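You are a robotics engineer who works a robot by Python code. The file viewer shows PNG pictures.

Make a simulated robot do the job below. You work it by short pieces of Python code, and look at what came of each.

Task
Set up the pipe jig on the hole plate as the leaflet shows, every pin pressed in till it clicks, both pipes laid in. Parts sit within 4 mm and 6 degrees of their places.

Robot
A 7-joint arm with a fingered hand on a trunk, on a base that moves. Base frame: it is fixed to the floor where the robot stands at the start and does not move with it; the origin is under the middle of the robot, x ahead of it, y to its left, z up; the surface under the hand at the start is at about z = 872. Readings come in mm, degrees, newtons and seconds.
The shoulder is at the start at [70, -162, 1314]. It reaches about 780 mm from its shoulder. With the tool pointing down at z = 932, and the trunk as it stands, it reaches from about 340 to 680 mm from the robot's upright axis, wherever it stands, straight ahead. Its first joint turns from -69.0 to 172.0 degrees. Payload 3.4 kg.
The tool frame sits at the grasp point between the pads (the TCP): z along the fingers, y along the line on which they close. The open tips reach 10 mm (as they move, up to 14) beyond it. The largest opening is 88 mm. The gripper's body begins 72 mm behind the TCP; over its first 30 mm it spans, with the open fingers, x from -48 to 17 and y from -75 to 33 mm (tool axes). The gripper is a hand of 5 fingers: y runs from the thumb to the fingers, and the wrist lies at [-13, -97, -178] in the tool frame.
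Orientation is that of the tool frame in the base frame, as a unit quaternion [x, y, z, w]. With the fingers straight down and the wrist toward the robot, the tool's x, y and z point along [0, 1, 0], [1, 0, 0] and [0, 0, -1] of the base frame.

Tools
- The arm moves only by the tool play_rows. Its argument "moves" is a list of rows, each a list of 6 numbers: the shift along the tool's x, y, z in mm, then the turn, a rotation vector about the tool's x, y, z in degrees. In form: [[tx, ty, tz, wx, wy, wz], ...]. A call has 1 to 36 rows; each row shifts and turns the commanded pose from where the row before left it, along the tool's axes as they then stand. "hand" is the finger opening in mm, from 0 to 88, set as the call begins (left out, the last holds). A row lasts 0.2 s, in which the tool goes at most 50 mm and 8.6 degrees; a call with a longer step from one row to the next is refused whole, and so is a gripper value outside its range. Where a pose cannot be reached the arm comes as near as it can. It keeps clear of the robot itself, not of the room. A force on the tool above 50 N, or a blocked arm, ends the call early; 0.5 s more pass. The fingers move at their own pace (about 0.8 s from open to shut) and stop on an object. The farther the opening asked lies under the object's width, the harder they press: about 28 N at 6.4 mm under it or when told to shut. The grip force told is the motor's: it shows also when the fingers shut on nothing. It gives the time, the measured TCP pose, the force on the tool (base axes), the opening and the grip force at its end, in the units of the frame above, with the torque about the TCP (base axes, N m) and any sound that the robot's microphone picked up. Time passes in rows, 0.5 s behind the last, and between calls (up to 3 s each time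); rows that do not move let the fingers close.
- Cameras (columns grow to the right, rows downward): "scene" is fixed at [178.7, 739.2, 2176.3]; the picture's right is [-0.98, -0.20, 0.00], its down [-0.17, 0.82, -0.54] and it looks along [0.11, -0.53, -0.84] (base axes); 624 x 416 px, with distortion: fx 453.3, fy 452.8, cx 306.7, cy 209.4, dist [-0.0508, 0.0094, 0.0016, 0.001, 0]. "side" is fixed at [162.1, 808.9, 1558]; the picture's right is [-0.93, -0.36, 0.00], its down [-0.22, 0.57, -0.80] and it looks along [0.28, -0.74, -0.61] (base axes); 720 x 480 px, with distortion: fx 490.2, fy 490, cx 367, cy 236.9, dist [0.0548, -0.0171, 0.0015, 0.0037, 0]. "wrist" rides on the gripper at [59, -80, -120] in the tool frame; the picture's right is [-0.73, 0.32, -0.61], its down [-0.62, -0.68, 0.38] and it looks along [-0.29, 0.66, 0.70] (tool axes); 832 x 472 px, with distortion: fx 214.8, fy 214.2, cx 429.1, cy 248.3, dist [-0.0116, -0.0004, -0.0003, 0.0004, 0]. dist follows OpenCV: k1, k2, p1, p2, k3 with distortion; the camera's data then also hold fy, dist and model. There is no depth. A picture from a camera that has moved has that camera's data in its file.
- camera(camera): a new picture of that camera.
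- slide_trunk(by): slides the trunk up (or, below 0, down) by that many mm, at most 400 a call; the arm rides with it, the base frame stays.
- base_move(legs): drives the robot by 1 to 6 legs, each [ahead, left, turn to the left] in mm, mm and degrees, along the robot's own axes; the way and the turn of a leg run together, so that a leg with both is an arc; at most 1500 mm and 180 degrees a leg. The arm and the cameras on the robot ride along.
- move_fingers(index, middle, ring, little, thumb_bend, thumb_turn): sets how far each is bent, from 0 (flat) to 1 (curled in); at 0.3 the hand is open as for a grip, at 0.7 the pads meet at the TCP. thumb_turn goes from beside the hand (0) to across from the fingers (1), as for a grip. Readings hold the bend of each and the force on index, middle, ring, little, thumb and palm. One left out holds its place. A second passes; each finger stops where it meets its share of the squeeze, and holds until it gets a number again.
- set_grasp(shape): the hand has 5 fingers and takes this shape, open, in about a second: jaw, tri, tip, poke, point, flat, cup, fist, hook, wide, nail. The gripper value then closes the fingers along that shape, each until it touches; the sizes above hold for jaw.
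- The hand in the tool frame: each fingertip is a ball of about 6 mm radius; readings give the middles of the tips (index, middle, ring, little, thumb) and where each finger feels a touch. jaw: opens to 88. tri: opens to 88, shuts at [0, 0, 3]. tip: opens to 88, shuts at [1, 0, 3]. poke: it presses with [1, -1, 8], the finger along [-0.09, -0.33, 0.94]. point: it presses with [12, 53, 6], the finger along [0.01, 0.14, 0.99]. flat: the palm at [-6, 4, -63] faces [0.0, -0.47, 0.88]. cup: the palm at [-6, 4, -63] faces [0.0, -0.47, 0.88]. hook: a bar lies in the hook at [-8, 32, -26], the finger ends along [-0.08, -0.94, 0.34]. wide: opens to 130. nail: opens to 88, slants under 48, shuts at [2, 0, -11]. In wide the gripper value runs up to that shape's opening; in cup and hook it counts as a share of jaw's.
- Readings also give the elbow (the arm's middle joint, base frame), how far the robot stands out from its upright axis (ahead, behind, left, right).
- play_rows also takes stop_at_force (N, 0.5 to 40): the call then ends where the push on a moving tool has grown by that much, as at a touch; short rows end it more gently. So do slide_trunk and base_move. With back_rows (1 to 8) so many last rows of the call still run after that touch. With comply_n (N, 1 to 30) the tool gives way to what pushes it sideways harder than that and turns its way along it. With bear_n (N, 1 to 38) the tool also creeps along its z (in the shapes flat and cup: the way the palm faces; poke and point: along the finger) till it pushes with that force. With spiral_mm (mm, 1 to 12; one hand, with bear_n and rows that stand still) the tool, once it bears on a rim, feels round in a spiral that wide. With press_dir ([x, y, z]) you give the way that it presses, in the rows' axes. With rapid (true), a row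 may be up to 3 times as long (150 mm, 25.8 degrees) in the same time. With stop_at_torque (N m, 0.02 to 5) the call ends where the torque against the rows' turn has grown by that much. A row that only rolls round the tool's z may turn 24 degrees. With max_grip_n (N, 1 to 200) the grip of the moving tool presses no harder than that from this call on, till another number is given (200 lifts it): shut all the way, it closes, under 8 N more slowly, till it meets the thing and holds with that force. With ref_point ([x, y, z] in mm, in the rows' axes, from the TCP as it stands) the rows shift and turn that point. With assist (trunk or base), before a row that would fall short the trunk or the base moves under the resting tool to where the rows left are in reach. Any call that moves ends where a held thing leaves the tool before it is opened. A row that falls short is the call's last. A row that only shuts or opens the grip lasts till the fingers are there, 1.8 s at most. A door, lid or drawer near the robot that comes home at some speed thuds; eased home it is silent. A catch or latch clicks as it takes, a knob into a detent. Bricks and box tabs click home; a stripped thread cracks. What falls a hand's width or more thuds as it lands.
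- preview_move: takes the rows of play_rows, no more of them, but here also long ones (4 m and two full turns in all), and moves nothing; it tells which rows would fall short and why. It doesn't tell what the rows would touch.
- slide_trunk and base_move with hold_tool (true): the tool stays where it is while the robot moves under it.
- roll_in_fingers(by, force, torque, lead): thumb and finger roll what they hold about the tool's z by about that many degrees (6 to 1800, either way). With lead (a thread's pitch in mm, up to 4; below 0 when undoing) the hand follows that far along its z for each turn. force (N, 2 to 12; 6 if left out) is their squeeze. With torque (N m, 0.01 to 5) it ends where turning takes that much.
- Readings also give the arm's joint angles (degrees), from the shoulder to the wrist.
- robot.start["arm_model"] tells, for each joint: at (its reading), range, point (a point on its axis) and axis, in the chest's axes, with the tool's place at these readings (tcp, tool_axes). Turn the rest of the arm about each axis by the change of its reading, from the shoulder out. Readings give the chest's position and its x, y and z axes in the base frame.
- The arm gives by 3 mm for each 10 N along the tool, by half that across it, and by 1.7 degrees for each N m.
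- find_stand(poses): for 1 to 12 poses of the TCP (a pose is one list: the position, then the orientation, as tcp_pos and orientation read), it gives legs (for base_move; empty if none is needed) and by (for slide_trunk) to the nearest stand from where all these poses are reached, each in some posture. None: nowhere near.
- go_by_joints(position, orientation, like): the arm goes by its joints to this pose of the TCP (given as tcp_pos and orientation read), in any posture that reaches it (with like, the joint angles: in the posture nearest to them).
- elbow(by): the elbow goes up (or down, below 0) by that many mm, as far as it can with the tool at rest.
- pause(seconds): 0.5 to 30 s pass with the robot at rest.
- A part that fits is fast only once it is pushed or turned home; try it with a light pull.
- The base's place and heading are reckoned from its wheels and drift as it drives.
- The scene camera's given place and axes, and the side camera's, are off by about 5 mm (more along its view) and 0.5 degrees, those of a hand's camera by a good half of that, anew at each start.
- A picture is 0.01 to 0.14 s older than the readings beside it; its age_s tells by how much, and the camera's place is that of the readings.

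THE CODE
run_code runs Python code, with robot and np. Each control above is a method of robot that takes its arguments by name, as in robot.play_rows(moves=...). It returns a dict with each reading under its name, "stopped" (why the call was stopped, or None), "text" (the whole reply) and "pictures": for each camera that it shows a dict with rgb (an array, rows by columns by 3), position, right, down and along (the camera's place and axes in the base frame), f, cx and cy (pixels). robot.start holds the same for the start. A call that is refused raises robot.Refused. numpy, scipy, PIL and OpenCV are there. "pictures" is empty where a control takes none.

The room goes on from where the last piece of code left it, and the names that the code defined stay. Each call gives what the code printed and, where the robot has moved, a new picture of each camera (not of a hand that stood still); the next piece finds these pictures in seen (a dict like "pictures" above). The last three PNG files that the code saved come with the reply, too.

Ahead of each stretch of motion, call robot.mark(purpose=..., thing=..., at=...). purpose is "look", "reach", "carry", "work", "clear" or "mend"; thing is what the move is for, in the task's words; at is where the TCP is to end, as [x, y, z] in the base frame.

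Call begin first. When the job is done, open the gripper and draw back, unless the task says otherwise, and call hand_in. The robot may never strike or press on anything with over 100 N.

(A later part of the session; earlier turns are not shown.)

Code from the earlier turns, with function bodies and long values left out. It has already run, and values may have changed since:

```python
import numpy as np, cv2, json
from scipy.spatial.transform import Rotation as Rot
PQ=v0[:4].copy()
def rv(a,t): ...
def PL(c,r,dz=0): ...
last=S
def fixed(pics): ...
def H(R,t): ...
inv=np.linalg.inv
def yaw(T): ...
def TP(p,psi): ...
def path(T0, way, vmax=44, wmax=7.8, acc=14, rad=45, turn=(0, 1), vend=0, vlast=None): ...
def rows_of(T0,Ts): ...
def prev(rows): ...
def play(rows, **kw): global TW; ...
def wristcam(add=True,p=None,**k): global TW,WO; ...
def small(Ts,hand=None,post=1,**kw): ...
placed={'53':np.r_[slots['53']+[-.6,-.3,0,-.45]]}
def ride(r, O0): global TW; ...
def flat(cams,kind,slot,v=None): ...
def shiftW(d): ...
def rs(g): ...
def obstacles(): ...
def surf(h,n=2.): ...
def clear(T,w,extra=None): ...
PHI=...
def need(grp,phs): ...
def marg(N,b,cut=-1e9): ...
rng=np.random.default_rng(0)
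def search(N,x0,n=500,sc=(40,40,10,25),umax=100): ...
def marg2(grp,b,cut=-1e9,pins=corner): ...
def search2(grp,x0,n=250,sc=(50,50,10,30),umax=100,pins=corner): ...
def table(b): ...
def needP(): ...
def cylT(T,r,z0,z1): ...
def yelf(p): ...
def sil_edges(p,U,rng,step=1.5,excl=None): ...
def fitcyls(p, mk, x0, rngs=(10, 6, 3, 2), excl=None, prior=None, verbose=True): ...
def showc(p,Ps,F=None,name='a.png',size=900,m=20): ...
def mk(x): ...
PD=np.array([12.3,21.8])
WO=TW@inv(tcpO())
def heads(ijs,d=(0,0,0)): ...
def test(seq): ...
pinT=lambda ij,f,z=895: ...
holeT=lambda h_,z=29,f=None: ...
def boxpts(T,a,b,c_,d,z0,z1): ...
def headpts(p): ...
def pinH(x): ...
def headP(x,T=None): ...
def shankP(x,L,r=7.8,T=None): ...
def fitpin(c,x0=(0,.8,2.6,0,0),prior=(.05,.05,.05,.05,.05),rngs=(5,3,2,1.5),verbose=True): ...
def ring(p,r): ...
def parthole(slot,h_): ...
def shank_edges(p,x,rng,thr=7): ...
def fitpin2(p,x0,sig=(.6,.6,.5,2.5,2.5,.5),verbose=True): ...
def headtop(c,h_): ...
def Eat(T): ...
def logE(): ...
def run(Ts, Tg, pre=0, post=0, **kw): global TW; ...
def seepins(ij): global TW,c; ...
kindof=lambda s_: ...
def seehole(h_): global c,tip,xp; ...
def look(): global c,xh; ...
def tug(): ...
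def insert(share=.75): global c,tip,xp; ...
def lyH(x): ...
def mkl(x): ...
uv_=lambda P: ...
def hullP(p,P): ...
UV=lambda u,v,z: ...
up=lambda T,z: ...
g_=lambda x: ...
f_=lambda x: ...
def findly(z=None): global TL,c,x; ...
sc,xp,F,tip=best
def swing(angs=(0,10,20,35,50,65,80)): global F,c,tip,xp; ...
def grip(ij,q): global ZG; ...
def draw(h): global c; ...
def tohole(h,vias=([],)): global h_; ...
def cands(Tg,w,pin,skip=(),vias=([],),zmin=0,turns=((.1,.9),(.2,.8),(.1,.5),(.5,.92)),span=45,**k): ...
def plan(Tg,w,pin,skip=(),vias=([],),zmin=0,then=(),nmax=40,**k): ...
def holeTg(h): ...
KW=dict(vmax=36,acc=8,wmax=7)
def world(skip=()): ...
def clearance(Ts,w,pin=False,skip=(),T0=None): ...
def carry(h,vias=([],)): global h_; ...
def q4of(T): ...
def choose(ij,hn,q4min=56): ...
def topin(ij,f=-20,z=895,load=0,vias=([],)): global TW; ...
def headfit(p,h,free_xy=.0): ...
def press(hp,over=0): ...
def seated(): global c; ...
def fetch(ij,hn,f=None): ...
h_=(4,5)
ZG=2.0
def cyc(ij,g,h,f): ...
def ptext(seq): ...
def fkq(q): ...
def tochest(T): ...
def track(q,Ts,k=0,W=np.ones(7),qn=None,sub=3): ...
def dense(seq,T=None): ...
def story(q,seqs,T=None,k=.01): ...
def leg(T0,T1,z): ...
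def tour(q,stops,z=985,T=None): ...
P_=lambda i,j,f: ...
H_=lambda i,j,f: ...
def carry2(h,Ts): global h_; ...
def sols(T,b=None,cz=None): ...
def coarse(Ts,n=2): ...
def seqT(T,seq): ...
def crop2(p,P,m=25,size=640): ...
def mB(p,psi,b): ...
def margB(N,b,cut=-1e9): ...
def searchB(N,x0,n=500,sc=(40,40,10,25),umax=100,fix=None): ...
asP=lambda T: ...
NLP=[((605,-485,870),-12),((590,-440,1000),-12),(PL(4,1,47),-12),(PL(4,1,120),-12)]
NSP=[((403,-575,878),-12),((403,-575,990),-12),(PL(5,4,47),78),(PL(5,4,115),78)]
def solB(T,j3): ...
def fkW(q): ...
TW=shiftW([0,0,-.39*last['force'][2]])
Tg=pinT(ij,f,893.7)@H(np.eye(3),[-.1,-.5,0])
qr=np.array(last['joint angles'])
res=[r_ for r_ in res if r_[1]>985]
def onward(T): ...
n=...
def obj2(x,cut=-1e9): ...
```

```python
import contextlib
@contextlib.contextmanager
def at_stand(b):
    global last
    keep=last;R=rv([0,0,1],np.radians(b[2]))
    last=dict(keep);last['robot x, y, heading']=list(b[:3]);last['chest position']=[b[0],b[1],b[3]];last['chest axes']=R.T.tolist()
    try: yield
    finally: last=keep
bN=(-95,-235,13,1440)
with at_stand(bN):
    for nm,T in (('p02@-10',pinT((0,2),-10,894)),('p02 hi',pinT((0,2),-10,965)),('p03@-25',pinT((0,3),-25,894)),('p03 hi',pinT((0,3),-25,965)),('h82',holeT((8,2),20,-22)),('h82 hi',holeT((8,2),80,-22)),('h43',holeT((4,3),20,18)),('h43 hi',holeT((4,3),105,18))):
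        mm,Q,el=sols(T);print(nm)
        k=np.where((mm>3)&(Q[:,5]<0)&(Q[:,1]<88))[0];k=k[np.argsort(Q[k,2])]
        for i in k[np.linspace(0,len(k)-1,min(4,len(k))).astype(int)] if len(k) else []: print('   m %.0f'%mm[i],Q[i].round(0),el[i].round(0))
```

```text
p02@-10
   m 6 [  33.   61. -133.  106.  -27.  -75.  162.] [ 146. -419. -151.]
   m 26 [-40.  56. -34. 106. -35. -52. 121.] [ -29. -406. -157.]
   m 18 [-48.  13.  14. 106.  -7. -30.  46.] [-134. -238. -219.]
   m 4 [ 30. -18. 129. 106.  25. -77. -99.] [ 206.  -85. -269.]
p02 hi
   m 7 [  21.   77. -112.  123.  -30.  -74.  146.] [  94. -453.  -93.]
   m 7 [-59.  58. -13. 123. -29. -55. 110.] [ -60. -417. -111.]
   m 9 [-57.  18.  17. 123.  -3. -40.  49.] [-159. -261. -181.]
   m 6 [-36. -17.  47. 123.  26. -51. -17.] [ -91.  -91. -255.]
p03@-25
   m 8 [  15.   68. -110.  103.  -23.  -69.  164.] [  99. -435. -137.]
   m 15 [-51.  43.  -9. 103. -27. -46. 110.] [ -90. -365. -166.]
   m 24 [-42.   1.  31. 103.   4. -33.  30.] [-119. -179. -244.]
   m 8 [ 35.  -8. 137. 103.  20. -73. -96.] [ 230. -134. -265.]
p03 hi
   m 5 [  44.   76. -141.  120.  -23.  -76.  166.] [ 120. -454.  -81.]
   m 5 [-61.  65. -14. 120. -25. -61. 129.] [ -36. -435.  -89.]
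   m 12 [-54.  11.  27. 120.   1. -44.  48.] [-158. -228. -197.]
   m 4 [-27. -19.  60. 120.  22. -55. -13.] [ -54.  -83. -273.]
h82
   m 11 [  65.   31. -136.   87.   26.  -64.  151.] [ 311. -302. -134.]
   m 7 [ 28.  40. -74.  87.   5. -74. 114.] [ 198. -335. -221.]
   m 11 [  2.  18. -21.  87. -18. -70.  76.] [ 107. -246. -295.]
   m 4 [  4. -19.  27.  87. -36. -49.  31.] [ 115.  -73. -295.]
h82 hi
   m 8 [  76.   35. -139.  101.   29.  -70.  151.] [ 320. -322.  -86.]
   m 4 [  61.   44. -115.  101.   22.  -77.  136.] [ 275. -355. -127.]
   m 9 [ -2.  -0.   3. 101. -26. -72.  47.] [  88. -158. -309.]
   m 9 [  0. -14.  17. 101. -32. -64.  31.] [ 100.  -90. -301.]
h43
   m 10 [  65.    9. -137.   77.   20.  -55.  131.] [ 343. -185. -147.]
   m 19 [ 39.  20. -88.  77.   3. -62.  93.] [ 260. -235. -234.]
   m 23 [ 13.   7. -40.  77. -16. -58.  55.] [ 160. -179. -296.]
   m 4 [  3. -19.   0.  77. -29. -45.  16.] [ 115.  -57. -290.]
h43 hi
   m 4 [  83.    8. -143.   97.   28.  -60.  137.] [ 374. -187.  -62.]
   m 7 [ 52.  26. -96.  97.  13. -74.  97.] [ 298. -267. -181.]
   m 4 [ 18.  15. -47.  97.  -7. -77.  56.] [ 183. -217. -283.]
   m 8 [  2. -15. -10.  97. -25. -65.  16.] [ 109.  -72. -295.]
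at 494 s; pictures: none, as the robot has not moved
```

```python
for s_,z,f in ((.2,1010,75),(.3,1010,70),(.3,1010,55),(.4,1010,55),(.4,1010,40)):
    p=np.r_[TW[:2,3]+s_*(Tg[:2,3]-TW[:2,3]),z];T=TP(p,f-12.14);mm,Q,el=sols(T)
    k=np.where((mm>0)&(Q[:,5]<0)&(Q[:,1]<88))[0];k=k[np.argsort(Q[k,2])];print(s_,z,f,p.round())
    for i in k[np.linspace(0,len(k)-1,7).astype(int)]:
        qs=Q[i];Ts=[fkW(qr+(qs-qr)*s)[0] for s in np.linspace(0,1,9)];P=np.array([t[:3,3] for t in Ts])
        L=np.linalg.norm(np.diff(P,axis=0),axis=1).sum()-np.linalg.norm(P[-1]-P[0]);tilt=max(np.degrees(np.arccos(min(1,-t[2,2]))) for t in Ts)
        Q2=track(qs,onward(T),.01)
        print('   m %2.0f'%mm[i],qs.round(0),'elz %.0f'%el[i,2],'| extra %.0f tilt %.0f zmin %.0f'%(L,tilt,P[:,2].min()),'->',Q2[-1].round(0),'min|j6| %.0f'%np.abs(Q2[:,5]).min())
```

```text
0.2 1010 75 [ 392.  -86. 1010.]
   m  9 [  78.   45. -138.  120.   -3.  -27.   74.] elz -67 | extra 84 tilt 17 zmin 988 -> [-10.  72. -97.  65. -83. -52. 172.  12.] min|j6| 27
   m 22 [  70.   50. -125.  120.   11.  -27.   54.] elz -90 | extra 89 tilt 18 zmin 988 -> [-14.  72. -91.  65. -85. -51. 172.  12.] min|j6| 27
   m 24 [ 45.  55. -93. 120.  33. -34.  20.] elz -142 | extra 153 tilt 24 zmin 988 -> [-24.  72. -76.  65. -90. -47. 172.  12.] min|j6| 26
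   m 24 [ 19.  51. -60. 120.  42. -46.  -3.] elz -195 | extra 265 tilt 32 zmin 988 -> [-56.  44.  11.  64.  -9.  22.  63.   0.] min|j6| 0
   m 24 [  9.  47. -47. 120.  44. -52. -11.] elz -220 | extra 328 tilt 36 zmin 988 -> [-56.  46.   8.  64.  -1.  22.  58.   0.] min|j6| 0
   m 16 [ -3.  34. -26. 120.  44. -65. -27.] elz -264 | extra 463 tilt 41 zmin 988 -> [-45.  26.  41.  64. 105. -38. -82.   0.] min|j6| 15
   m  3 [ -9.  19. -12. 120.  41. -78. -41.] elz -294 | extra 611 tilt 45 zmin 988 -> [-45.  26.  41.  64. 105. -38. -82.   0.] min|j6| 23
0.3 1010 70 [ 360. -141. 1010.]
   m  7 [  76.   57. -140.  125.  -12.  -27.   76.] elz -63 | extra 58 tilt 18 zmin 988 -> [  -8.   72. -100.   65.  -82.  -53.  172.   12.] min|j6| 24
   m 19 [  64.   63. -124.  125.    4.  -26.   55.] elz -84 | extra 67 tilt 19 zmin 988 -> [-13.  72. -93.  65. -85. -52. 172.  12.] min|j6| 23
   m 19 [ 27.  66. -79. 125.  30. -32.  17.] elz -131 | extra 158 tilt 29 zmin 988 -> [-27.  71. -71.  65. -92. -46. 172.  12.] min|j6| 21
   m 19 [ -3.  57. -40. 125.  43. -43.  -8.] elz -182 | extra 288 tilt 39 zmin 988 -> [-56.  46.   8.  64.  -1.  22.  58.   0.] min|j6| 2
   m 19 [-11.  51. -28. 125.  46. -50. -17.] elz -206 | extra 354 tilt 43 zmin 988 -> [-45.  26.  41.  64. 105. -38. -82.   0.] min|j6| 12
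   m 17 [-18.  35. -11. 125.  48. -64. -33.] elz -250 | extra 493 tilt 48 zmin 988 -> [-45.  26.  41.  64. 105. -38. -82.   0.] min|j6| 22
   m  4 [-20.  19.   1. 125.  46. -77. -46.] elz -283 | extra 642 tilt 52 zmin 988 -> [-45.  26.  41.  64. 105. -38. -82.   0.] min|j6| 27
0.3 1010 55 [ 360. -141. 1010.]
   m 10 [  71.   57. -137.  128.  -15.  -41.   87.] elz -77 | extra 110 tilt 25 zmin 979 -> [  -7.   72. -102.   65.  -82.  -54.  172.   12.] min|j6| 36
   m 16 [  59.   62. -121.  128.   -6.  -39.   73.] elz -97 | extra 118 tilt 24 zmin 985 -> [-11.  72. -96.  65. -84. -52. 172.  12.] min|j6| 34
   m 16 [ 21.  65. -75. 128.  11. -40.  43.] elz -142 | extra 202 tilt 32 zmin 988 -> [-25.  72. -75.  65. -91. -47. 172.  12.] min|j6| 31
   m 16 [ -7.  56. -39. 128.  25. -46.  16.] elz -189 | extra 319 tilt 41 zmin 988 -> [-56.  45.   9.  64.  -4.  22.  59.   0.] min|j6| 0
   m 16 [-19.  41. -19. 128.  32. -55.  -6.] elz -233 | extra 452 tilt 47 zmin 988 -> [-56.  46.   8.  64.  -3.  22.  59.   0.] min|j6| 3
   m 15 [-23.  25.  -5. 128.  35. -66. -24.] elz -268 | extra 602 tilt 52 zmin 988 -> [-45.  26.  41.  64. 105. -38. -82.   0.] min|j6| 22
   m  4 [-23.   8.   6. 128.  35. -77. -41.] elz -291 | extra 764 tilt 57 zmin 988 -> [-45.  26.  41.  64. 105. -38. -82.   0.] min|j6| 27
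0.4 1010 55 [ 328. -196. 1010.]
   m  8 [  70.   71. -139.  129.  -24.  -32.   85.] elz -61 | extra 60 tilt 22 zmin 979 -> [  -6.   72. -103.   65.  -81.  -54.  172.   12.] min|j6| 28
   m 15 [  46.   76. -111.  129.  -11.  -29.   68.] elz -77 | extra 88 tilt 25 zmin 986 -> [-12.  72. -94.  65. -84. -52. 172.  12.] min|j6| 26
   m 15 [-13.  71. -43. 129.  17. -30.  29.] elz -118 | extra 228 tilt 41 zmin 988 -> [-56.  44.  12.  64. -12.  22.  65.   0.] min|j6| 1
   m 15 [-31.  57. -15. 129.  36. -39.  -2.] elz -164 | extra 350 tilt 49 zmin 988 -> [-45.  26.  41.  64. 105. -38. -82.   0.] min|j6| 12
   m 15 [-35.  40.  -1. 129.  45. -52. -22.] elz -210 | extra 486 tilt 55 zmin 988 -> [-45.  26.  41.  64. 105. -38. -82.   0.] min|j6| 22
   m 15 [-33.  24.   9. 129.  47. -65. -38.] elz -250 | extra 633 tilt 59 zmin 988 -> [-45.  26.  41.  64. 105. -38. -82.   0.] min|j6| 28
   m  2 [-29.   8.  19. 129.  45. -79. -52.] elz -279 | extra 787 tilt 63 zmin 988 -> [-43.  24.  44.  64. 100. -41. -81.   0.] min|j6| 37
0.4 1010 40 [ 328. -196. 1010.]
   m 12 [  61.   70. -133.  132.  -23.  -46.   94.] elz -76 | extra 111 tilt 29 zmin 969 -> [  -7.   72. -102.   65.  -82.  -54.  172.   12.] min|j6| 39
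   m 12 [  7.  74. -70. 132.  -9. -41.  67.] elz -110 | extra 206 tilt 37 zmin 988 -> [-23.  72. -77.  65. -90. -48. 172.  12.] min|j6| 36
   m 12 [-27.  62. -27. 132.   8. -41.  38.] elz -150 | extra 318 tilt 47 zmin 988 -> [-56.  45.  10.  64.  -6.  22.  61.   0.] min|j6| 3
   m 12 [-36.  46.  -9. 132.  23. -46.  11.] elz -192 | extra 441 tilt 53 zmin 988 -> [-56.  45.   9.  64.  -4.  22.  59.   0.] min|j6| 6
   m 12 [-37.  29.   3. 132.  32. -55. -11.] elz -231 | extra 589 tilt 58 zmin 988 -> [-45.  26.  41.  64. 105. -38. -82.   0.] min|j6| 21
   m 12 [-35.  13.  13. 132.  35. -66. -30.] elz -262 | extra 748 tilt 63 zmin 988 -> [-45.  26.  41.  64. 105. -38. -82.   0.] min|j6| 27
   m  4 [-29.  -3.  23. 132.  35. -77. -46.] elz -282 | extra 914 tilt 68 zmin 988 -> [-43.  24.  45.  64. 100. -41. -81.   0.] min|j6| 38
at 494 s; pictures: none, as the robot has not moved
```

```python
Tm=TP([360,-141,1010],70-12.14);like=[64,63,-124,125,4,-26,55]
Ts=[fkW(qr+(np.array(like)-qr)*s)[0] for s in np.linspace(0,1,13)]
print(clearance(Ts,38,False,T0=Ts[0])[:,0].round(0),np.array([t[:3,3] for t in Ts]).round(0))
assert clearance(Ts,38,False,T0=Ts[0])[:,0].min()>12
To=inv(WO)@Tm
robot.mark(purpose='reach',thing='pin',at=Tg[:3,3].round().tolist())
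r=robot.go_by_joints(position=To[:3,3].tolist(),orientation=Rot.from_matrix(To[:3,:3]).as_quat().tolist(),like=[float(x) for x in like])
ride(r,None);print(r['elbow'],TW[:3,3],yaw(TW))
```

```text
[16. 16. 16. 16. 16. 16. 16. 16. 16. 16. 16. 16. 16.] [[ 458.   22.  988.]
 [ 431.   19.  991.]
 [ 405.   13.  994.]
 [ 382.    3.  997.]
 [ 361.   -9.  999.]
 [ 345.  -24. 1000.]
 [ 333.  -40. 1000.]
 [ 325.  -57.  998.]
 [ 322.  -75.  997.]
 [ 324.  -92.  996.]
 [ 331. -109.  997.]
 [ 342. -126. 1001.]
 [ 356. -142. 1009.]]
stopped None; time 497.5; tcp_pos [360.6, -145.1, 1011.0]; force [0.3, 0.4, 1.1]; torque [0.02, 0.03, -0.01]; grip_width 38.8; finger_force 0.0; finger forces [0.0, 0.1, 0.1, 0.0, 0.0, 0.0]; joint angles [61.3, 62.9, -119.9, 124.1, 7.3, -26.4, 50.1]; robot x, y, heading [58.3, -11.3, 1.2]; cz 1439.8
[273.0, -434.6, 1349.3] [ 358.96 -141.95 1010.07] 57.88067530050136
at 498 s; pictures: scene, wrist, side
```

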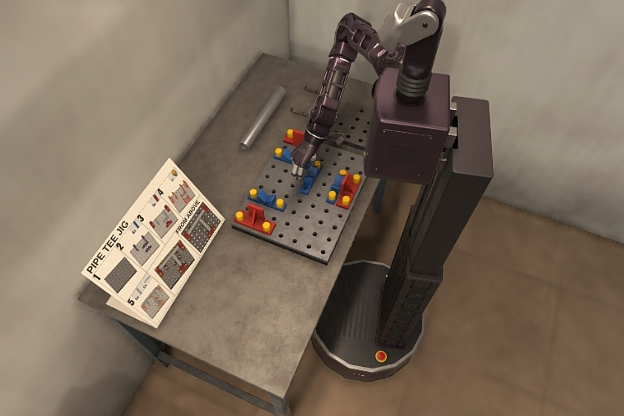

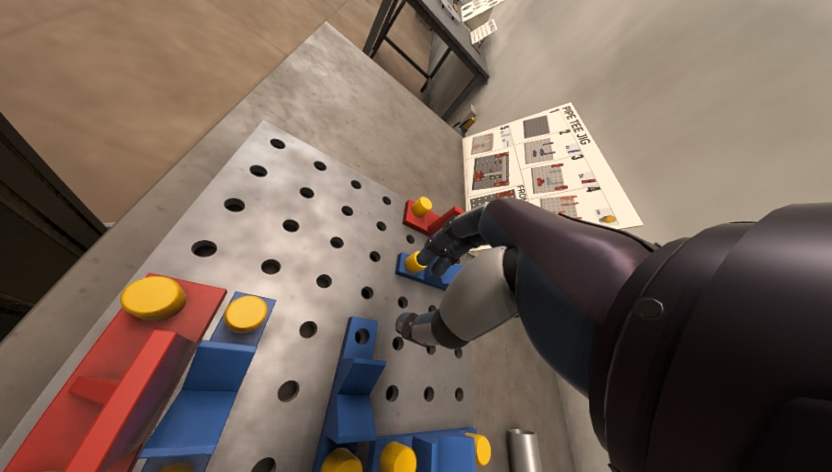

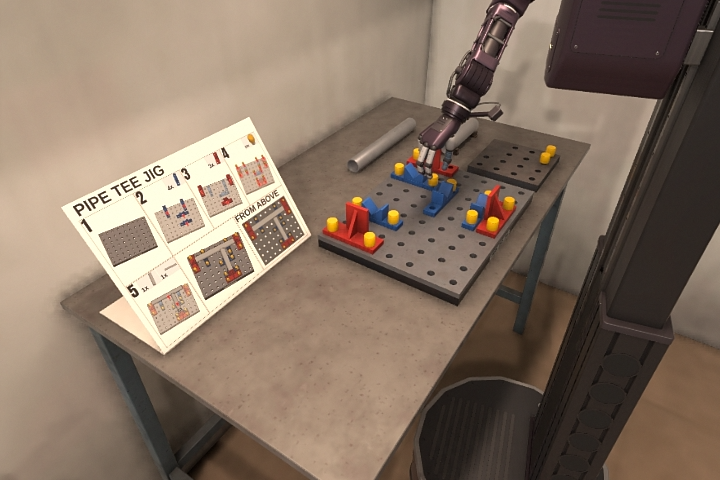

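```python
r=robot.elbow(by=-165);ride(r,None);print(r['elbow'])
c=wristcam();logE();cTop=c
Ts=path(TW,[np.r_[Tg[:2,3],985],Tg],rad=35,turn=(0,.75),acc=12)
Q=track(last['joint angles'],Ts,.01);print(Q[-1].round(0),np.abs(Q[:,5]).min(),len(Ts),clearance(Ts,38,False,((0,2),))[:,0].round(0),prev(rows_of(TW,Ts)))
```

```text
stopped None; time 500.0; tcp_pos [360.6, -144.5, 1012.3]; force [-0.6, -0.8, 1.0]; torque [-0.01, 0.01, -0.02]; grip_width 38.8; finger_force 0.1; finger forces [0.0, 0.0, 0.0, 0.0, 0.0, 0.1]; joint angles [-16.0, 39.4, -16.0, 124.1, 47.4, -60.0, -28.5]; robot x, y, heading [58.3, -11.3, 1.2]; cz 1440.4
[91.7, -366.6, 1200.3]
locate n 24 good 24 med px 0.08 vs guess [ 0.22 -1.12  1.75 -0.08  0.04 -0.03] sd [0.37 0.29 0.15 0.05 0.08 0.03]
[-45.  26.  40.  64. 105. -38. -81.   0.] 18.66091385759766 17 [16. 16. 16. 16. 16. 16. 16. 16. 16. 16. 16. 16. 16. 16. 16. 16. 11.] None
at 500 s; pictures: scene, wrist, side
```

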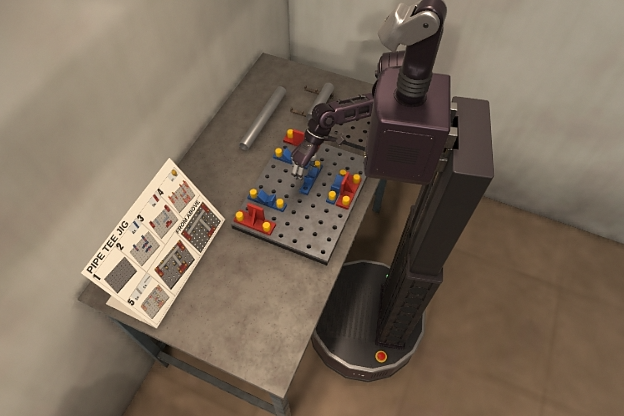

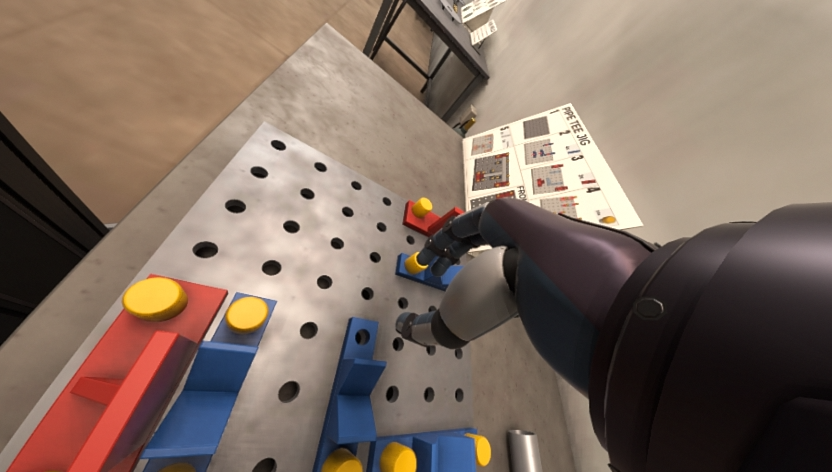

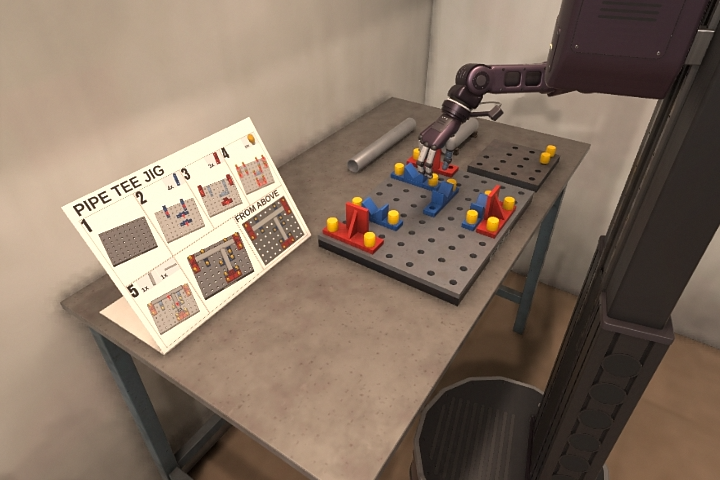

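```python
best=None
for f in (0,8):
  T1=pinT((0,2),f,893.7)@H(np.eye(3),[-.1,-.5,0])
  for turn in ((0,.75),(.1,.85),(.25,.88)):
    for z in (950,985):
        Ts_=path(TW,[np.r_[T1[:2,3],z],T1],rad=30,turn=turn,acc=12);Q=track(last['joint angles'],Ts_,.01);cl=clearance(Ts_,38,False,((0,2),))[:,0].min()
        print(f,turn,z,len(Ts_),Q[-1].round(0),'min|j6| %.0f'%np.abs(Q[:,5]).min(),'cl %.0f'%cl)
        if cl>9 and Q[-1,5]<0 and (best is None or np.abs(Q[:,5]).min()>best[0]): best=(np.abs(Q[:,5]).min(),T1,Ts_)
_,Tg,Ts=best
r=run(Ts,Tg);q=seepins((0,2));print(q)
assert np.linalg.norm(q[:2])<6
grip((0,2),q);draw((4,3))
```

```text
0 (0, 0.75) 950 17 [-55.  55.  -9.  64.  37.  24.  32.   0.] min|j6| 1 cl 11
0 (0, 0.75) 985 17 [-45.  26.  40.  64. 105. -38. -81.   0.] min|j6| 19 cl 11
0 (0.1, 0.85) 950 17 [-55.  54.  -7.  64.  34.  24.  34.   0.] min|j6| 2 cl 11
0 (0.1, 0.85) 985 17 [-45.  26.  41.  64. 105. -38. -81.   0.] min|j6| 13 cl 11
0 (0.25, 0.88) 950 18 [-55.  43.  12.  64. -14.  22.  66.   0.] min|j6| 2 cl 11
0 (0.25, 0.88) 985 18 [-48.  30.  32.  64. -63.  32.  95.   0.] min|j6| 2 cl 11
8 (0, 0.75) 950 16 [-53.  54.  -7.  60.  20.  29.  41.   0.] min|j6| 0 cl 11
8 (0, 0.75) 985 17 [-43.  28.  41.  60. 108. -44. -91.   0.] min|j6| 16 cl 11
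8 (0.1, 0.85) 950 16 [-54.  51.  -2.  60.   9.  28.  47.   0.] min|j6| 3 cl 11
8 (0.1, 0.85) 985 17 [-50.  37.  25.  60. -47.  34.  80.   0.] min|j6| 8 cl 11
8 (0.25, 0.88) 950 17 [-44.  65. -38.  60.  58.  38.  22.   0.] min|j6| 6 cl 11
8 (0.25, 0.88) 985 17 [-47.  33.  31.  60. -58.  38.  85.   0.] min|j6| 3 cl 11
stopped None; time 503.9; tcp_pos [136.4, -528.2, 894.5]; force [-0.4, 0.2, 0.1]; torque [0.0, 0.0, -0.02]; grip_width 38.8; finger_force 0.1; finger forces [0.0, 0.0, 0.0, 0.1, 0.0, 0.1]; joint angles [-38.8, 20.6, 52.8, 65.0, 89.9, -47.5, -79.1]; cz 1440.6
hand off plan [-0.5  0.  -0.4] r 12.2 n [91] mad 0.12
[ 0.15  0.96 -7.08]
stopped None; time 506.0; tcp_pos [137.0, -530.4, 895.9]; force [-0.9, -0.1, -0.1]; torque [0.03, 0.04, -0.03]; grip_width 21.6; finger_force 10.1; finger forces [4.0, 2.9, 0.1, 0.0, 8.0, 0.1]; joint angles [-38.8, 20.7, 52.7, 65.0, 89.7, -47.4, -78.8]; cz 1440.6
  * mean force [0.11, -0.02, -0.06]
  * touch [[6.3, 13.4, 3.2], [-6.3, 11.8, 2.2], None, None, [1.2, -10.8, 1.9]]
hand off plan [-1.1 -0.5  0.2] r 12.2 n [73] mad 0.19
gripped [ 0.87  1.95 -6.88] [[8.2, 15.7, 2.9], [-8.0, 15.8, 2.6]] [0.7, -15.0, 2.3]
stopped None; time 507.3; tcp_pos [137.1, -530.7, 923.4]; force [-0.6, -0.3, -0.5]; torque [-0.01, 0.0, -0.01]; grip_width 21.1; finger_force 10.0; finger forces [3.9, 3.4, 0.1, 0.0, 7.4, 0.0]; joint angles [-43.1, 20.1, 53.4, 73.0, 88.1, -47.8, -72.0]; cz 1440.6
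  * touch [[4.9, 12.0, 3.3], [-6.4, 12.0, 1.9], None, None, [-0.8, -11.4, 2.0]]
drawn [ 0.63  1.58  2.04 -1.75 -1.73] [[8.2, 15.7, 2.9], [-8.0, 15.8, 2.6]] [-1.5, -14.3, 1.9]
at 507 s; pictures: scene, wrist, side, a.png
```

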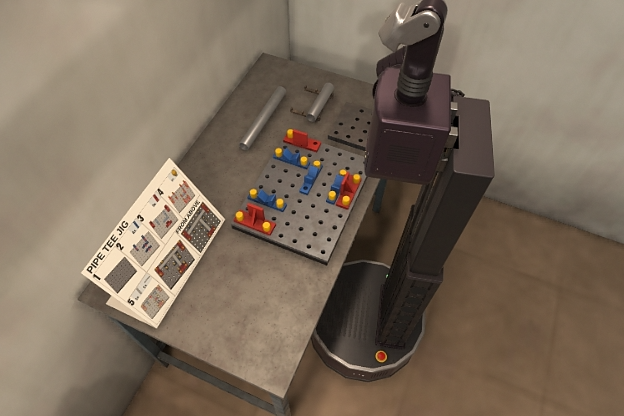

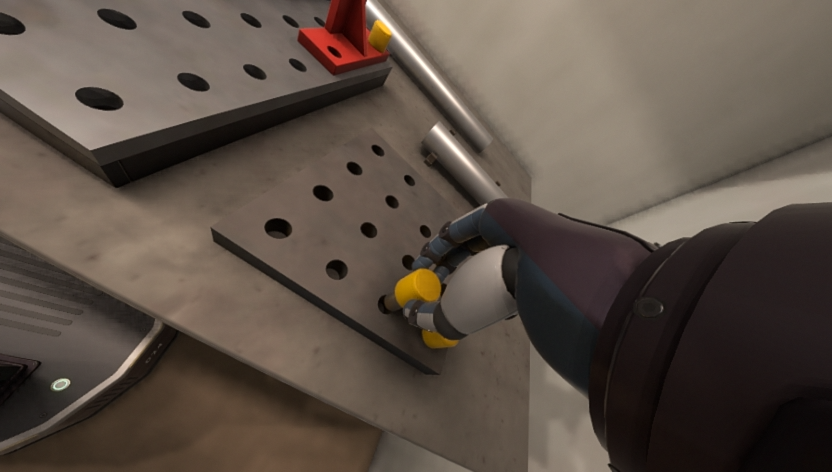

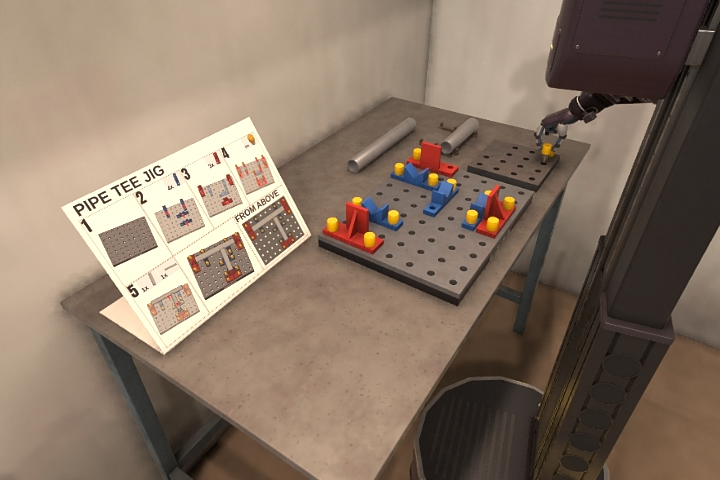

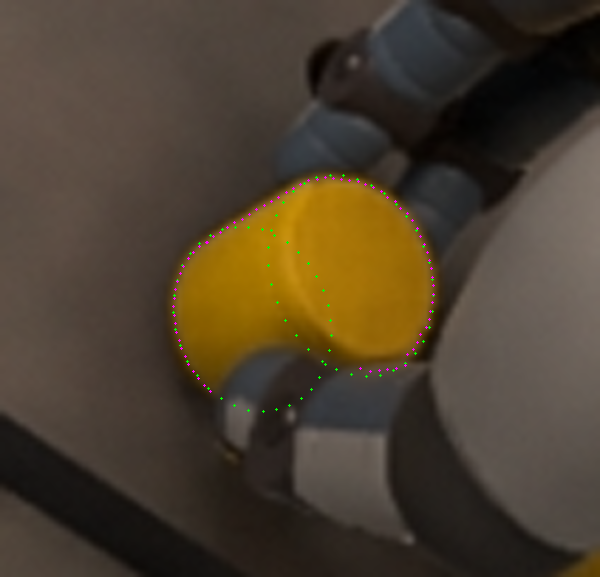

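```python
PHI[(4,3)]=20;PHI[(8,2)]=-22
for hA in ((4,3),(8,2)):
    T1=holeTg(hA);cs=cands(T1,22,True,span=20,**KW);o=cs[0]
    Q=track(last['joint angles'],o[4]+dense([up(T1,-38)],T1),.01);print(hA,o[:4],Q[-1].round(0),'min|j6| %.0f'%np.abs(Q[:,5]).min(),prev(rows_of(TW,o[4]+[up(T1,-48)])))
    T0=up(T1,-38)
    for f in (-10,-18,-25):
        T2=pinT((0,3),f,894)
        for z in (970,1000):
          for turn in ((.1,.5),(.1,.9),(.5,.9)):
            Ts_=path(T0,[np.r_[T0[:2,3],z],np.r_[T2[:2,3],z],T2],rad=26,turn=turn,acc=12);Q2=track(Q[-1,:7],Ts_,.01)
            print('   ',f,z,turn,Q2[-1].round(0),'min|j6| %.0f'%np.abs(Q2[:,5]).min(),'err %.0f'%Q2[:,7].max())
```

```text
(4, 3) (20, 996, 0, (0.1, 0.9)) [-26.  14.  -9. 109.   3. -44.   9.   0.] min|j6| 40 None
    -10 970 (0.1, 0.5) [-51.  51.  -3.  53.  18.  25.  54.   0.] min|j6| 5 err 123
    -10 970 (0.1, 0.9) [-51.  51.  -2.  53.  17.  24.  55.   0.] min|j6| 0 err 141
    -10 970 (0.5, 0.9) [-51.  49.   2.  53.   9.  24.  59.   0.] min|j6| 2 err 147
    -10 1000 (0.1, 0.5) [-50.  47.   7.  53.  -3.  24.  67.   0.] min|j6| 2 err 350
    -10 1000 (0.1, 0.9) [-50.  46.  10.  53.  -9.  24.  70.   0.] min|j6| 11 err 361
    -10 1000 (0.5, 0.9) [-49.  42.  17.  53. -26.  25.  81.   0.] min|j6| 8 err 316
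    -18 970 (0.1, 0.5) [-53.  51.  -1.  58.  33.  18.  46.   0.] min|j6| 4 err 105
    -18 970 (0.1, 0.9) [-53.  51.  -2.  58.  33.  18.  46.   0.] min|j6| 0 err 108
    -18 970 (0.5, 0.9) [-53.  50.   1.  58.  28.  17.  50.   0.] min|j6| 0 err 119
    -18 1000 (0.1, 0.5) [-53.  49.   2.  58.  24.  17.  52.   0.] min|j6| 8 err 267
    -18 1000 (0.1, 0.9) [-42.  28.  43.  58. 100. -31. -67.   0.] min|j6| 18 err 54
    -18 1000 (0.5, 0.9) [-52.  44.  11.  58.  -5.  16.  73.   0.] min|j6| 3 err 347
    -25 970 (0.1, 0.5) [-54.  48.   4.  62.  40.  11.  40.   0.] min|j6| 1 err 67
    -25 970 (0.1, 0.9) [-54.  49.   3.  62.  45.  12.  37.   0.] min|j6| 0 err 72
    -25 970 (0.5, 0.9) [-55.  50.   1.  62.  49.  12.  34.   0.] min|j6| 2 err 82
    -25 1000 (0.1, 0.5) [-45.  29.  37.  62. 100. -22. -54.   0.] min|j6| 12 err 59
    -25 1000 (0.1, 0.9) [-44.  28.  39.  62.  97. -23. -53.   0.] min|j6| 20 err 35
    -25 1000 (0.5, 0.9) [-54.  45.   9.  62.  19.   9.  57.   0.] min|j6| 1 err 320
(8, 2) (14, 964, 0, (0.1, 0.9)) [-21.   9.  23. 100.   4. -48.  20.   0.] min|j6| 38 None
    -10 970 (0.1, 0.5) [-50.  53.  -6.  53.  24.  25.  51.   0.] min|j6| 7 err 203
    -10 970 (0.1, 0.9) [-50.  53.  -7.  53.  26.  25.  50.   0.] min|j6| 4 err 221
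    -10 970 (0.5, 0.9) [-50.  53.  -7.  53.  27.  25.  49.   0.] min|j6| 2 err 251
    -10 1000 (0.1, 0.5) [-40.  30.  44.  53. 105. -38. -79.   0.] min|j6| 21 err 12
    -10 1000 (0.1, 0.9) [-40.  30.  44.  53. 106. -38. -79.   0.] min|j6| 22 err 18
    -10 1000 (0.5, 0.9) [-40.  30.  44.  53. 106. -38. -79.   0.] min|j6| 21 err 19
    -18 970 (0.1, 0.5) [-53.  54.  -8.  58.  46.  20.  38.   0.] min|j6| 9 err 149
    -18 970 (0.1, 0.9) [-53.  54.  -8.  58.  47.  20.  38.   0.] min|j6| 9 err 144
    -18 970 (0.5, 0.9) [-53.  54.  -8.  58.  47.  20.  37.   0.] min|j6| 8 err 137
    -18 1000 (0.1, 0.5) [-42.  28.  43.  58. 101. -31. -67.   0.] min|j6| 21 err 16
    -18 1000 (0.1, 0.9) [-42.  28.  43.  58. 101. -31. -67.   0.] min|j6| 21 err 14
    -18 1000 (0.5, 0.9) [-42.  28.  43.  58. 101. -31. -67.   0.] min|j6| 22 err 12
    -25 970 (0.1, 0.5) [-54.  53.  -5.  62.  64.  15.  25.   0.] min|j6| 3 err 53
    -25 970 (0.1, 0.9) [-54.  53.  -5.  62.  63.  15.  25.   0.] min|j6| 3 err 56
    -25 970 (0.5, 0.9) [-54.  53.  -5.  62.  63.  15.  25.   0.] min|j6| 2 err 60
    -25 1000 (0.1, 0.5) [-45.  29.  37.  62.  99. -22. -53.   0.] min|j6| 15 err 18
    -25 1000 (0.1, 0.9) [-45.  29.  38.  62.  98. -23. -53.   0.] min|j6| 16 err 17
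    -25 1000 (0.5, 0.9) [-45.  29.  38.  62.  98. -23. -53.   0.] min|j6| 17 err 15
at 507 s; pictures: scene, wrist, side
```

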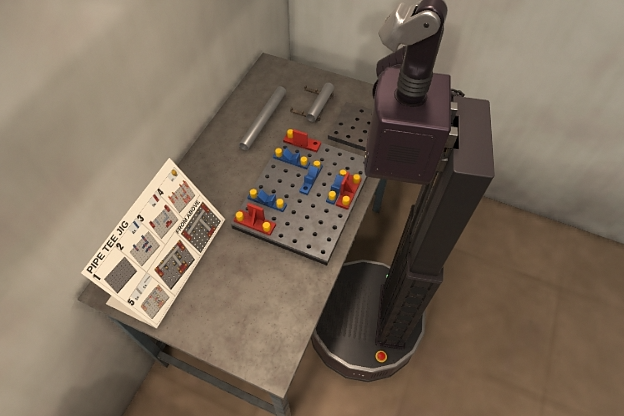

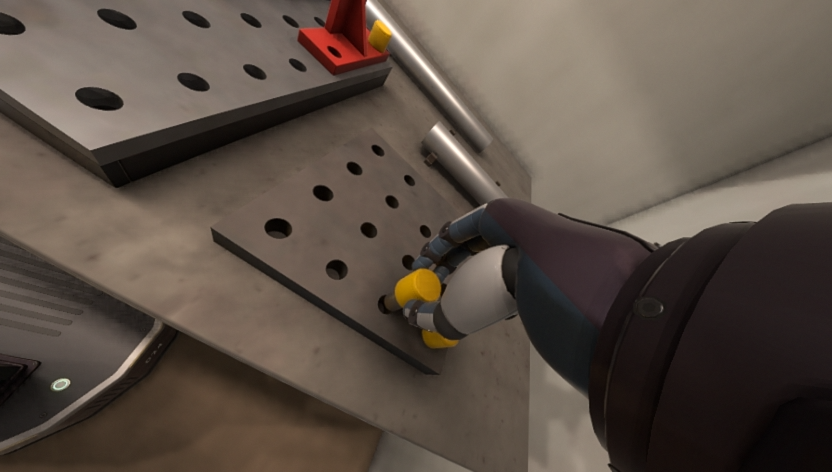

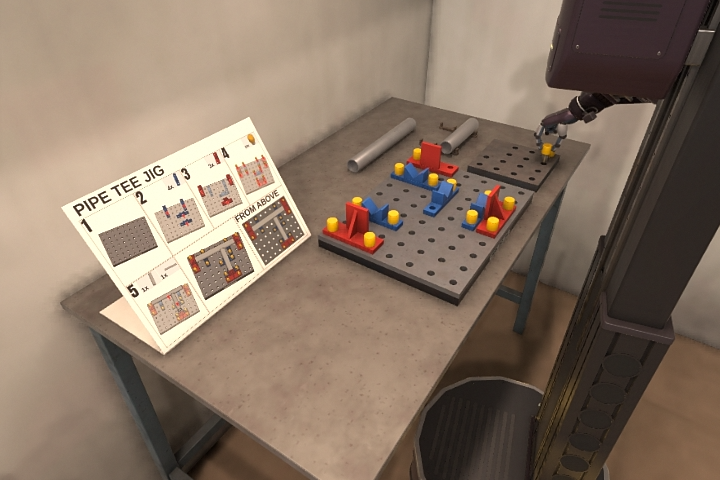

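```python
d=carry((8,2));c82=c
```

```text
plan (14, 964, 0, (0.1, 0.9))
stopped None; time 510.4; tcp_pos [373.2, -371.9, 951.2]; force [0.2, 1.0, -1.3]; torque [-0.02, 0.01, -0.01]; grip_width 20.7; finger_force 9.7; finger forces [4.4, 3.4, 0.1, 0.0, 7.4, 0.1]; joint angles [-23.9, 13.4, 20.7, 108.6, 4.9, -55.7, 25.4]; cz 1440.4
  * touch [[4.8, 12.5, 2.4], [-6.5, 12.3, 1.6], None, None, [0.1, -11.9, 2.1]]
locate n 10 good 10 med px 0.08 vs guess [-1.48 -2.58  0.23 -0.05 -0.1  -0.13] sd [0.25 0.31 0.26 0.07 0.09 0.05]
81 flat OFF [-0.77 -1.05  0.    1.63] holes [array([-1.05, -2.45]), array([-0.49,  0.35])]
pin [ 0.59  1.4   1.78  0.63 -0.6  -0.11] n 69 33 tip in tool [ 0.19  0.97 40.57]
tip - part hole [ 3.32  2.12 12.62] part hole - plate hole [-1.05 -2.45] TCP - hole [ 1.45  0.03 65.4 ]
at 510 s; pictures: scene, wrist, side, b.png
```

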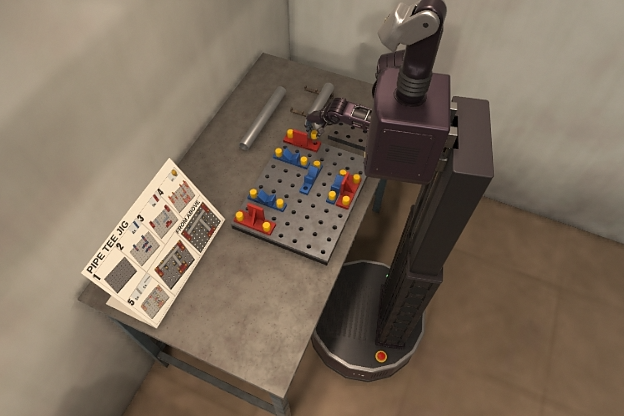

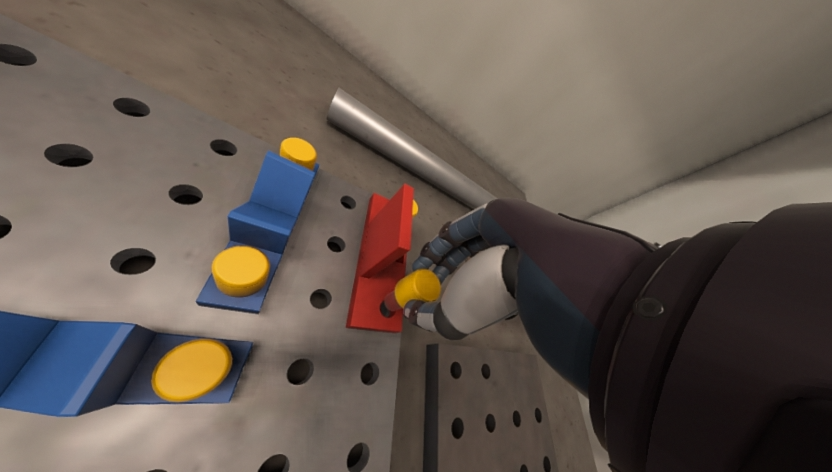

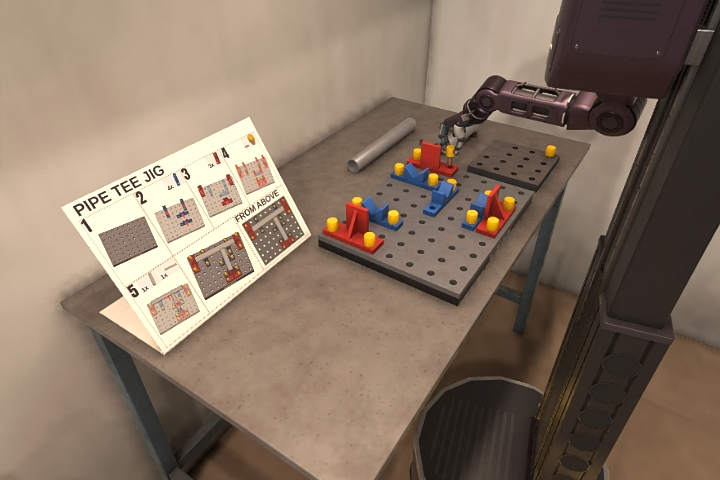

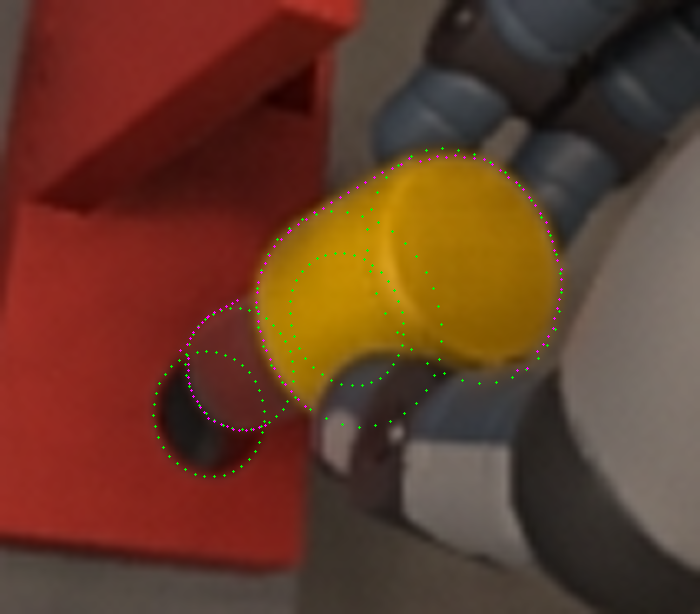

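```python
hp=insert(share=.65)
c=wristcam();w=flat([c],'stop' if False else kindof('81'),'81',placed['81'])
showc(c,[headP(xp),ring(parthole('81',h_),8.1)],None,size=700,m=30,name='b.png')
```

```text
pin [ 0.56  1.47  1.87  0.68 -0.58 -0.11] n 69 33 tip in tool [ 0.16  1.01 40.66]
aim [-2.97 -1.23  0.  ] tip height 22.7
stopped None; time 511.9; tcp_pos [369.7, -372.9, 932.1]; force [1.0, 0.0, -0.2]; torque [0.01, 0.01, 0.0]; grip_width 20.5; finger_force 9.7; finger forces [5.2, 3.6, 0.0, 0.0, 7.4, 0.0]; joint angles [-23.7, 12.8, 20.4, 104.4, 4.4, -51.4, 25.1]; cz 1440.3
  * touch [[4.8, 12.7, 3.2], [-6.5, 12.0, 2.1], None, None, [-0.8, -11.4, 1.9]]
head over hole [-0.29 -1.76 46.13]
locate n 9 good 9 med px 0.09 vs guess [-0.01  0.02  0.01  0.    0.    0.  ] sd [0.26 0.26 0.23 0.07 0.1  0.05]
81 flat OFF [-0.87 -0.95  0.    1.57] holes [array([-1.14, -2.3 ]), array([-0.6 ,  0.39])]
at 512 s; pictures: scene, wrist, side, b.png
```

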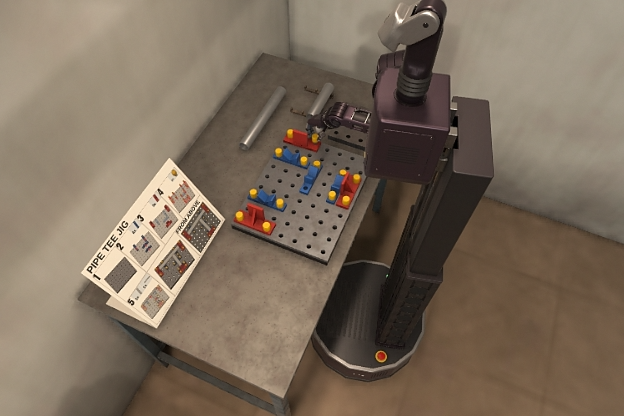

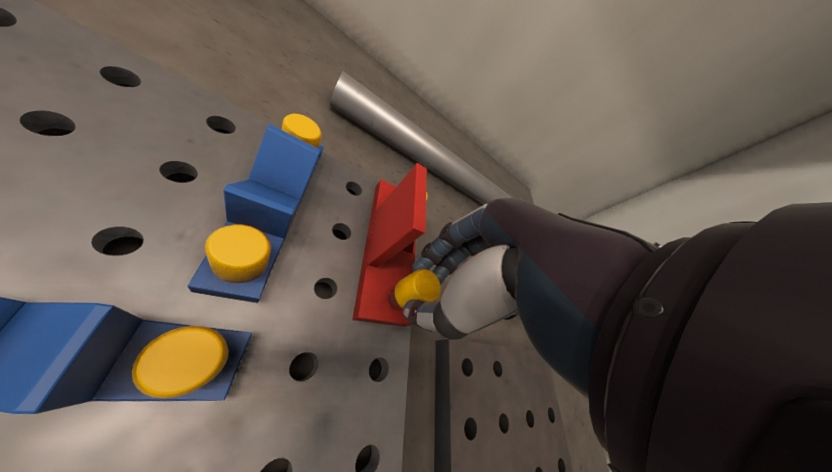

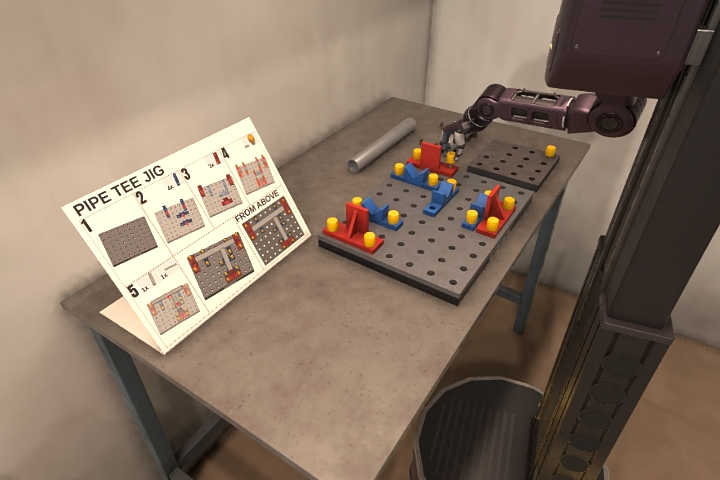

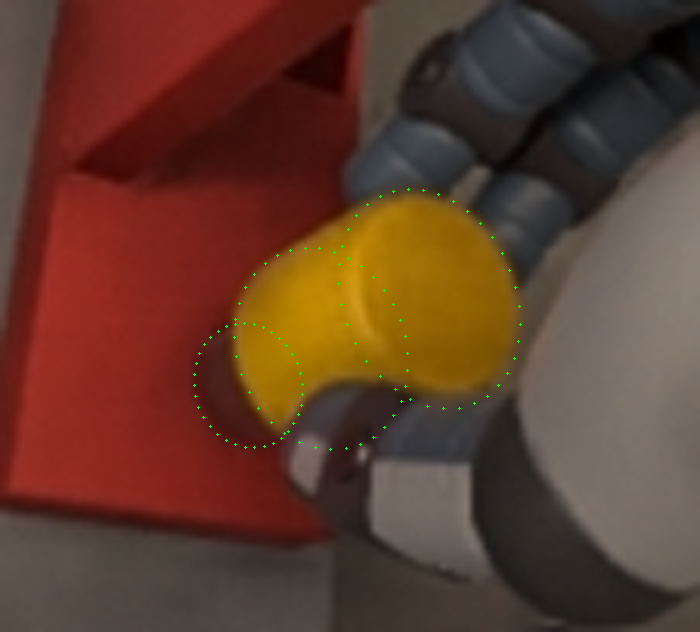

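```python
def press2(d):
    d=np.r_[d,0];D=TW[2,3]-PQ[2]-(26+ZG-10.5);n=int(np.ceil((D-4)/4.8))
    Ts=[shiftW(d+[0,0,-1])]+[shiftW(d+[0,0,-1-(D-4)*(i+1)/n]) for i in range(n)]+[shiftW(d+[0,0,-D])]*2
    r=small(Ts,post=0,stop_at_force=27,max_grip_n=20,hand=0)
    assert 'snap' in str(r.get('heard')),'no click'
    play([[0,0,-x_,0,0,0] for x_ in np.array([.4,.4,.2])*min(11.5,.38*r['force'][2]+2.4)]+[[0]*6]*2)
    if last['mean force'][2]>-1.2: play([[0,0,-(3+last['mean force'][2])*.5,0,0,0],[0]*6,[0]*6])
press2([.7,1.8])
c=wristcam();print(TW[:3,3]-PL(*h_),headtop(c,h_));w=flat([c],kindof('81'),'81',placed['81'])
showc(c,[cylT(H(np.eye(3),PL(*h_,34.5)),12.3,-PD[1],0)],None,size=700,m=25,name='b.png')
```

```text
stopped None; time 513.9; tcp_pos [371.2, -372.2, 914.3]; force [-5.5, 1.1, 24.3]; torque [-0.04, 0.02, -0.01]; grip_width 19.0; finger_force 19.9; finger forces [9.8, 11.7, 0.0, 0.0, 23.1, 0.0]; joint angles [-22.1, 12.2, 19.8, 99.3, 3.2, -47.2, 24.9]; cz 1441.5
  * touch [[5.9, 10.9, 2.5], [-5.3, 10.3, 1.4], None, None, [-1.8, -11.9, 1.6]]
  (pose from readings) [-1.04 -2.23 12.46]
Traceback (most recent call last):
  File "code249", line 8, in <module>
    press2([.7,1.8])
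    ~~~~~~^^^^^^^^^^
  File "code249", line 5, in press2
    assert 'snap' in str(r.get('heard')),'no click'
           ^^^^^^^^^^^^^^^^^^^^^^^^^^^^^
AssertionError: no click
at 514 s; pictures: scene, wrist, side
```

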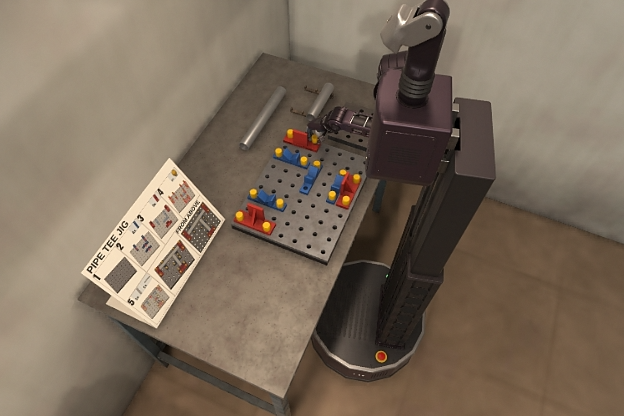

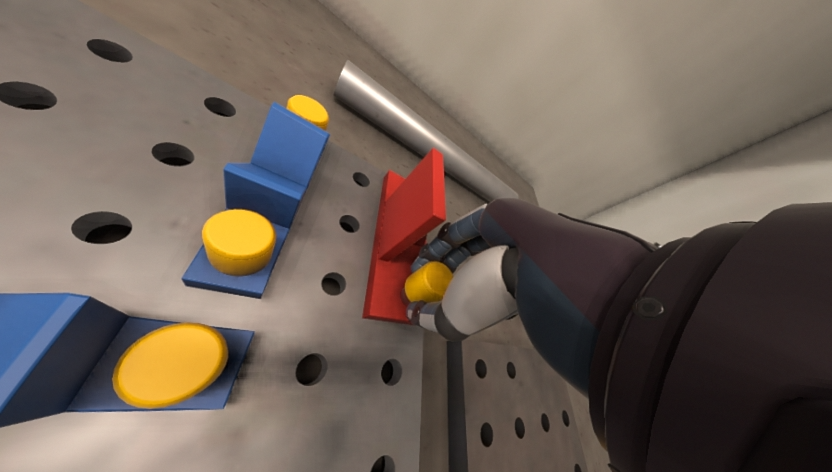

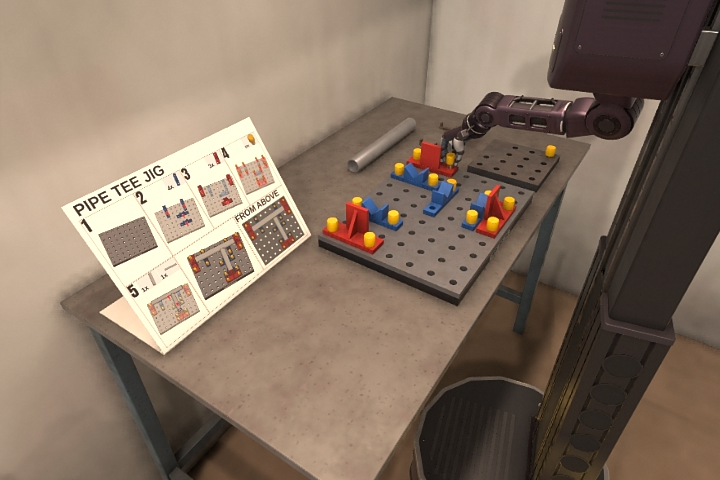

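```python
c=wristcam();print(TW[:3,3]-PL(*h_));w=flat([c],kindof('81'),'81',placed['81'])
mk=lambda x:[cylT(H(Rot.from_rotvec(np.radians([x[3],x[4],0])).as_matrix(),PL(*h_,x[2])+[x[0],x[1],0]),12.3,-PD[1],0)]
x,F,s=fitcyls(c,mk,np.array([0,0,41.,0,0]),rngs=(8,5,3,2),prior=np.array([.3,.3,.01,.1,.1]))
showc(c,mk(x)+[ring(parthole('81',h_),8.1)],F,size=800,m=30,name='b.png')
sc,sd_=fixed(seen);showc(sd_,mk(x),None,size=600,m=25,name='a.png');print(last['fingertips'])
```

```text
locate n 9 good 9 med px 0.06 vs guess [-1.99 -1.    0.61  0.04 -0.02 -0.24] sd [0.19 0.2  0.18 0.06 0.08 0.04]
[-0.67 -0.57 28.89]
81 flat OFF [-0.82 -0.9   0.    1.46] holes [array([-1.07, -2.14]), array([-0.56,  0.35])]
fit [ 0.15  1.89 51.3  -6.65  0.03] n [60] mad 0.18
[[8.2, 14.0, 3.0], [-8.3, 12.5, 0.8], [-20.8, -3.0, -55.3], [-30.4, -4.2, -58.7], [-3.5, -13.9, 2.5]]
at 514 s; pictures: b.png, a.png
```

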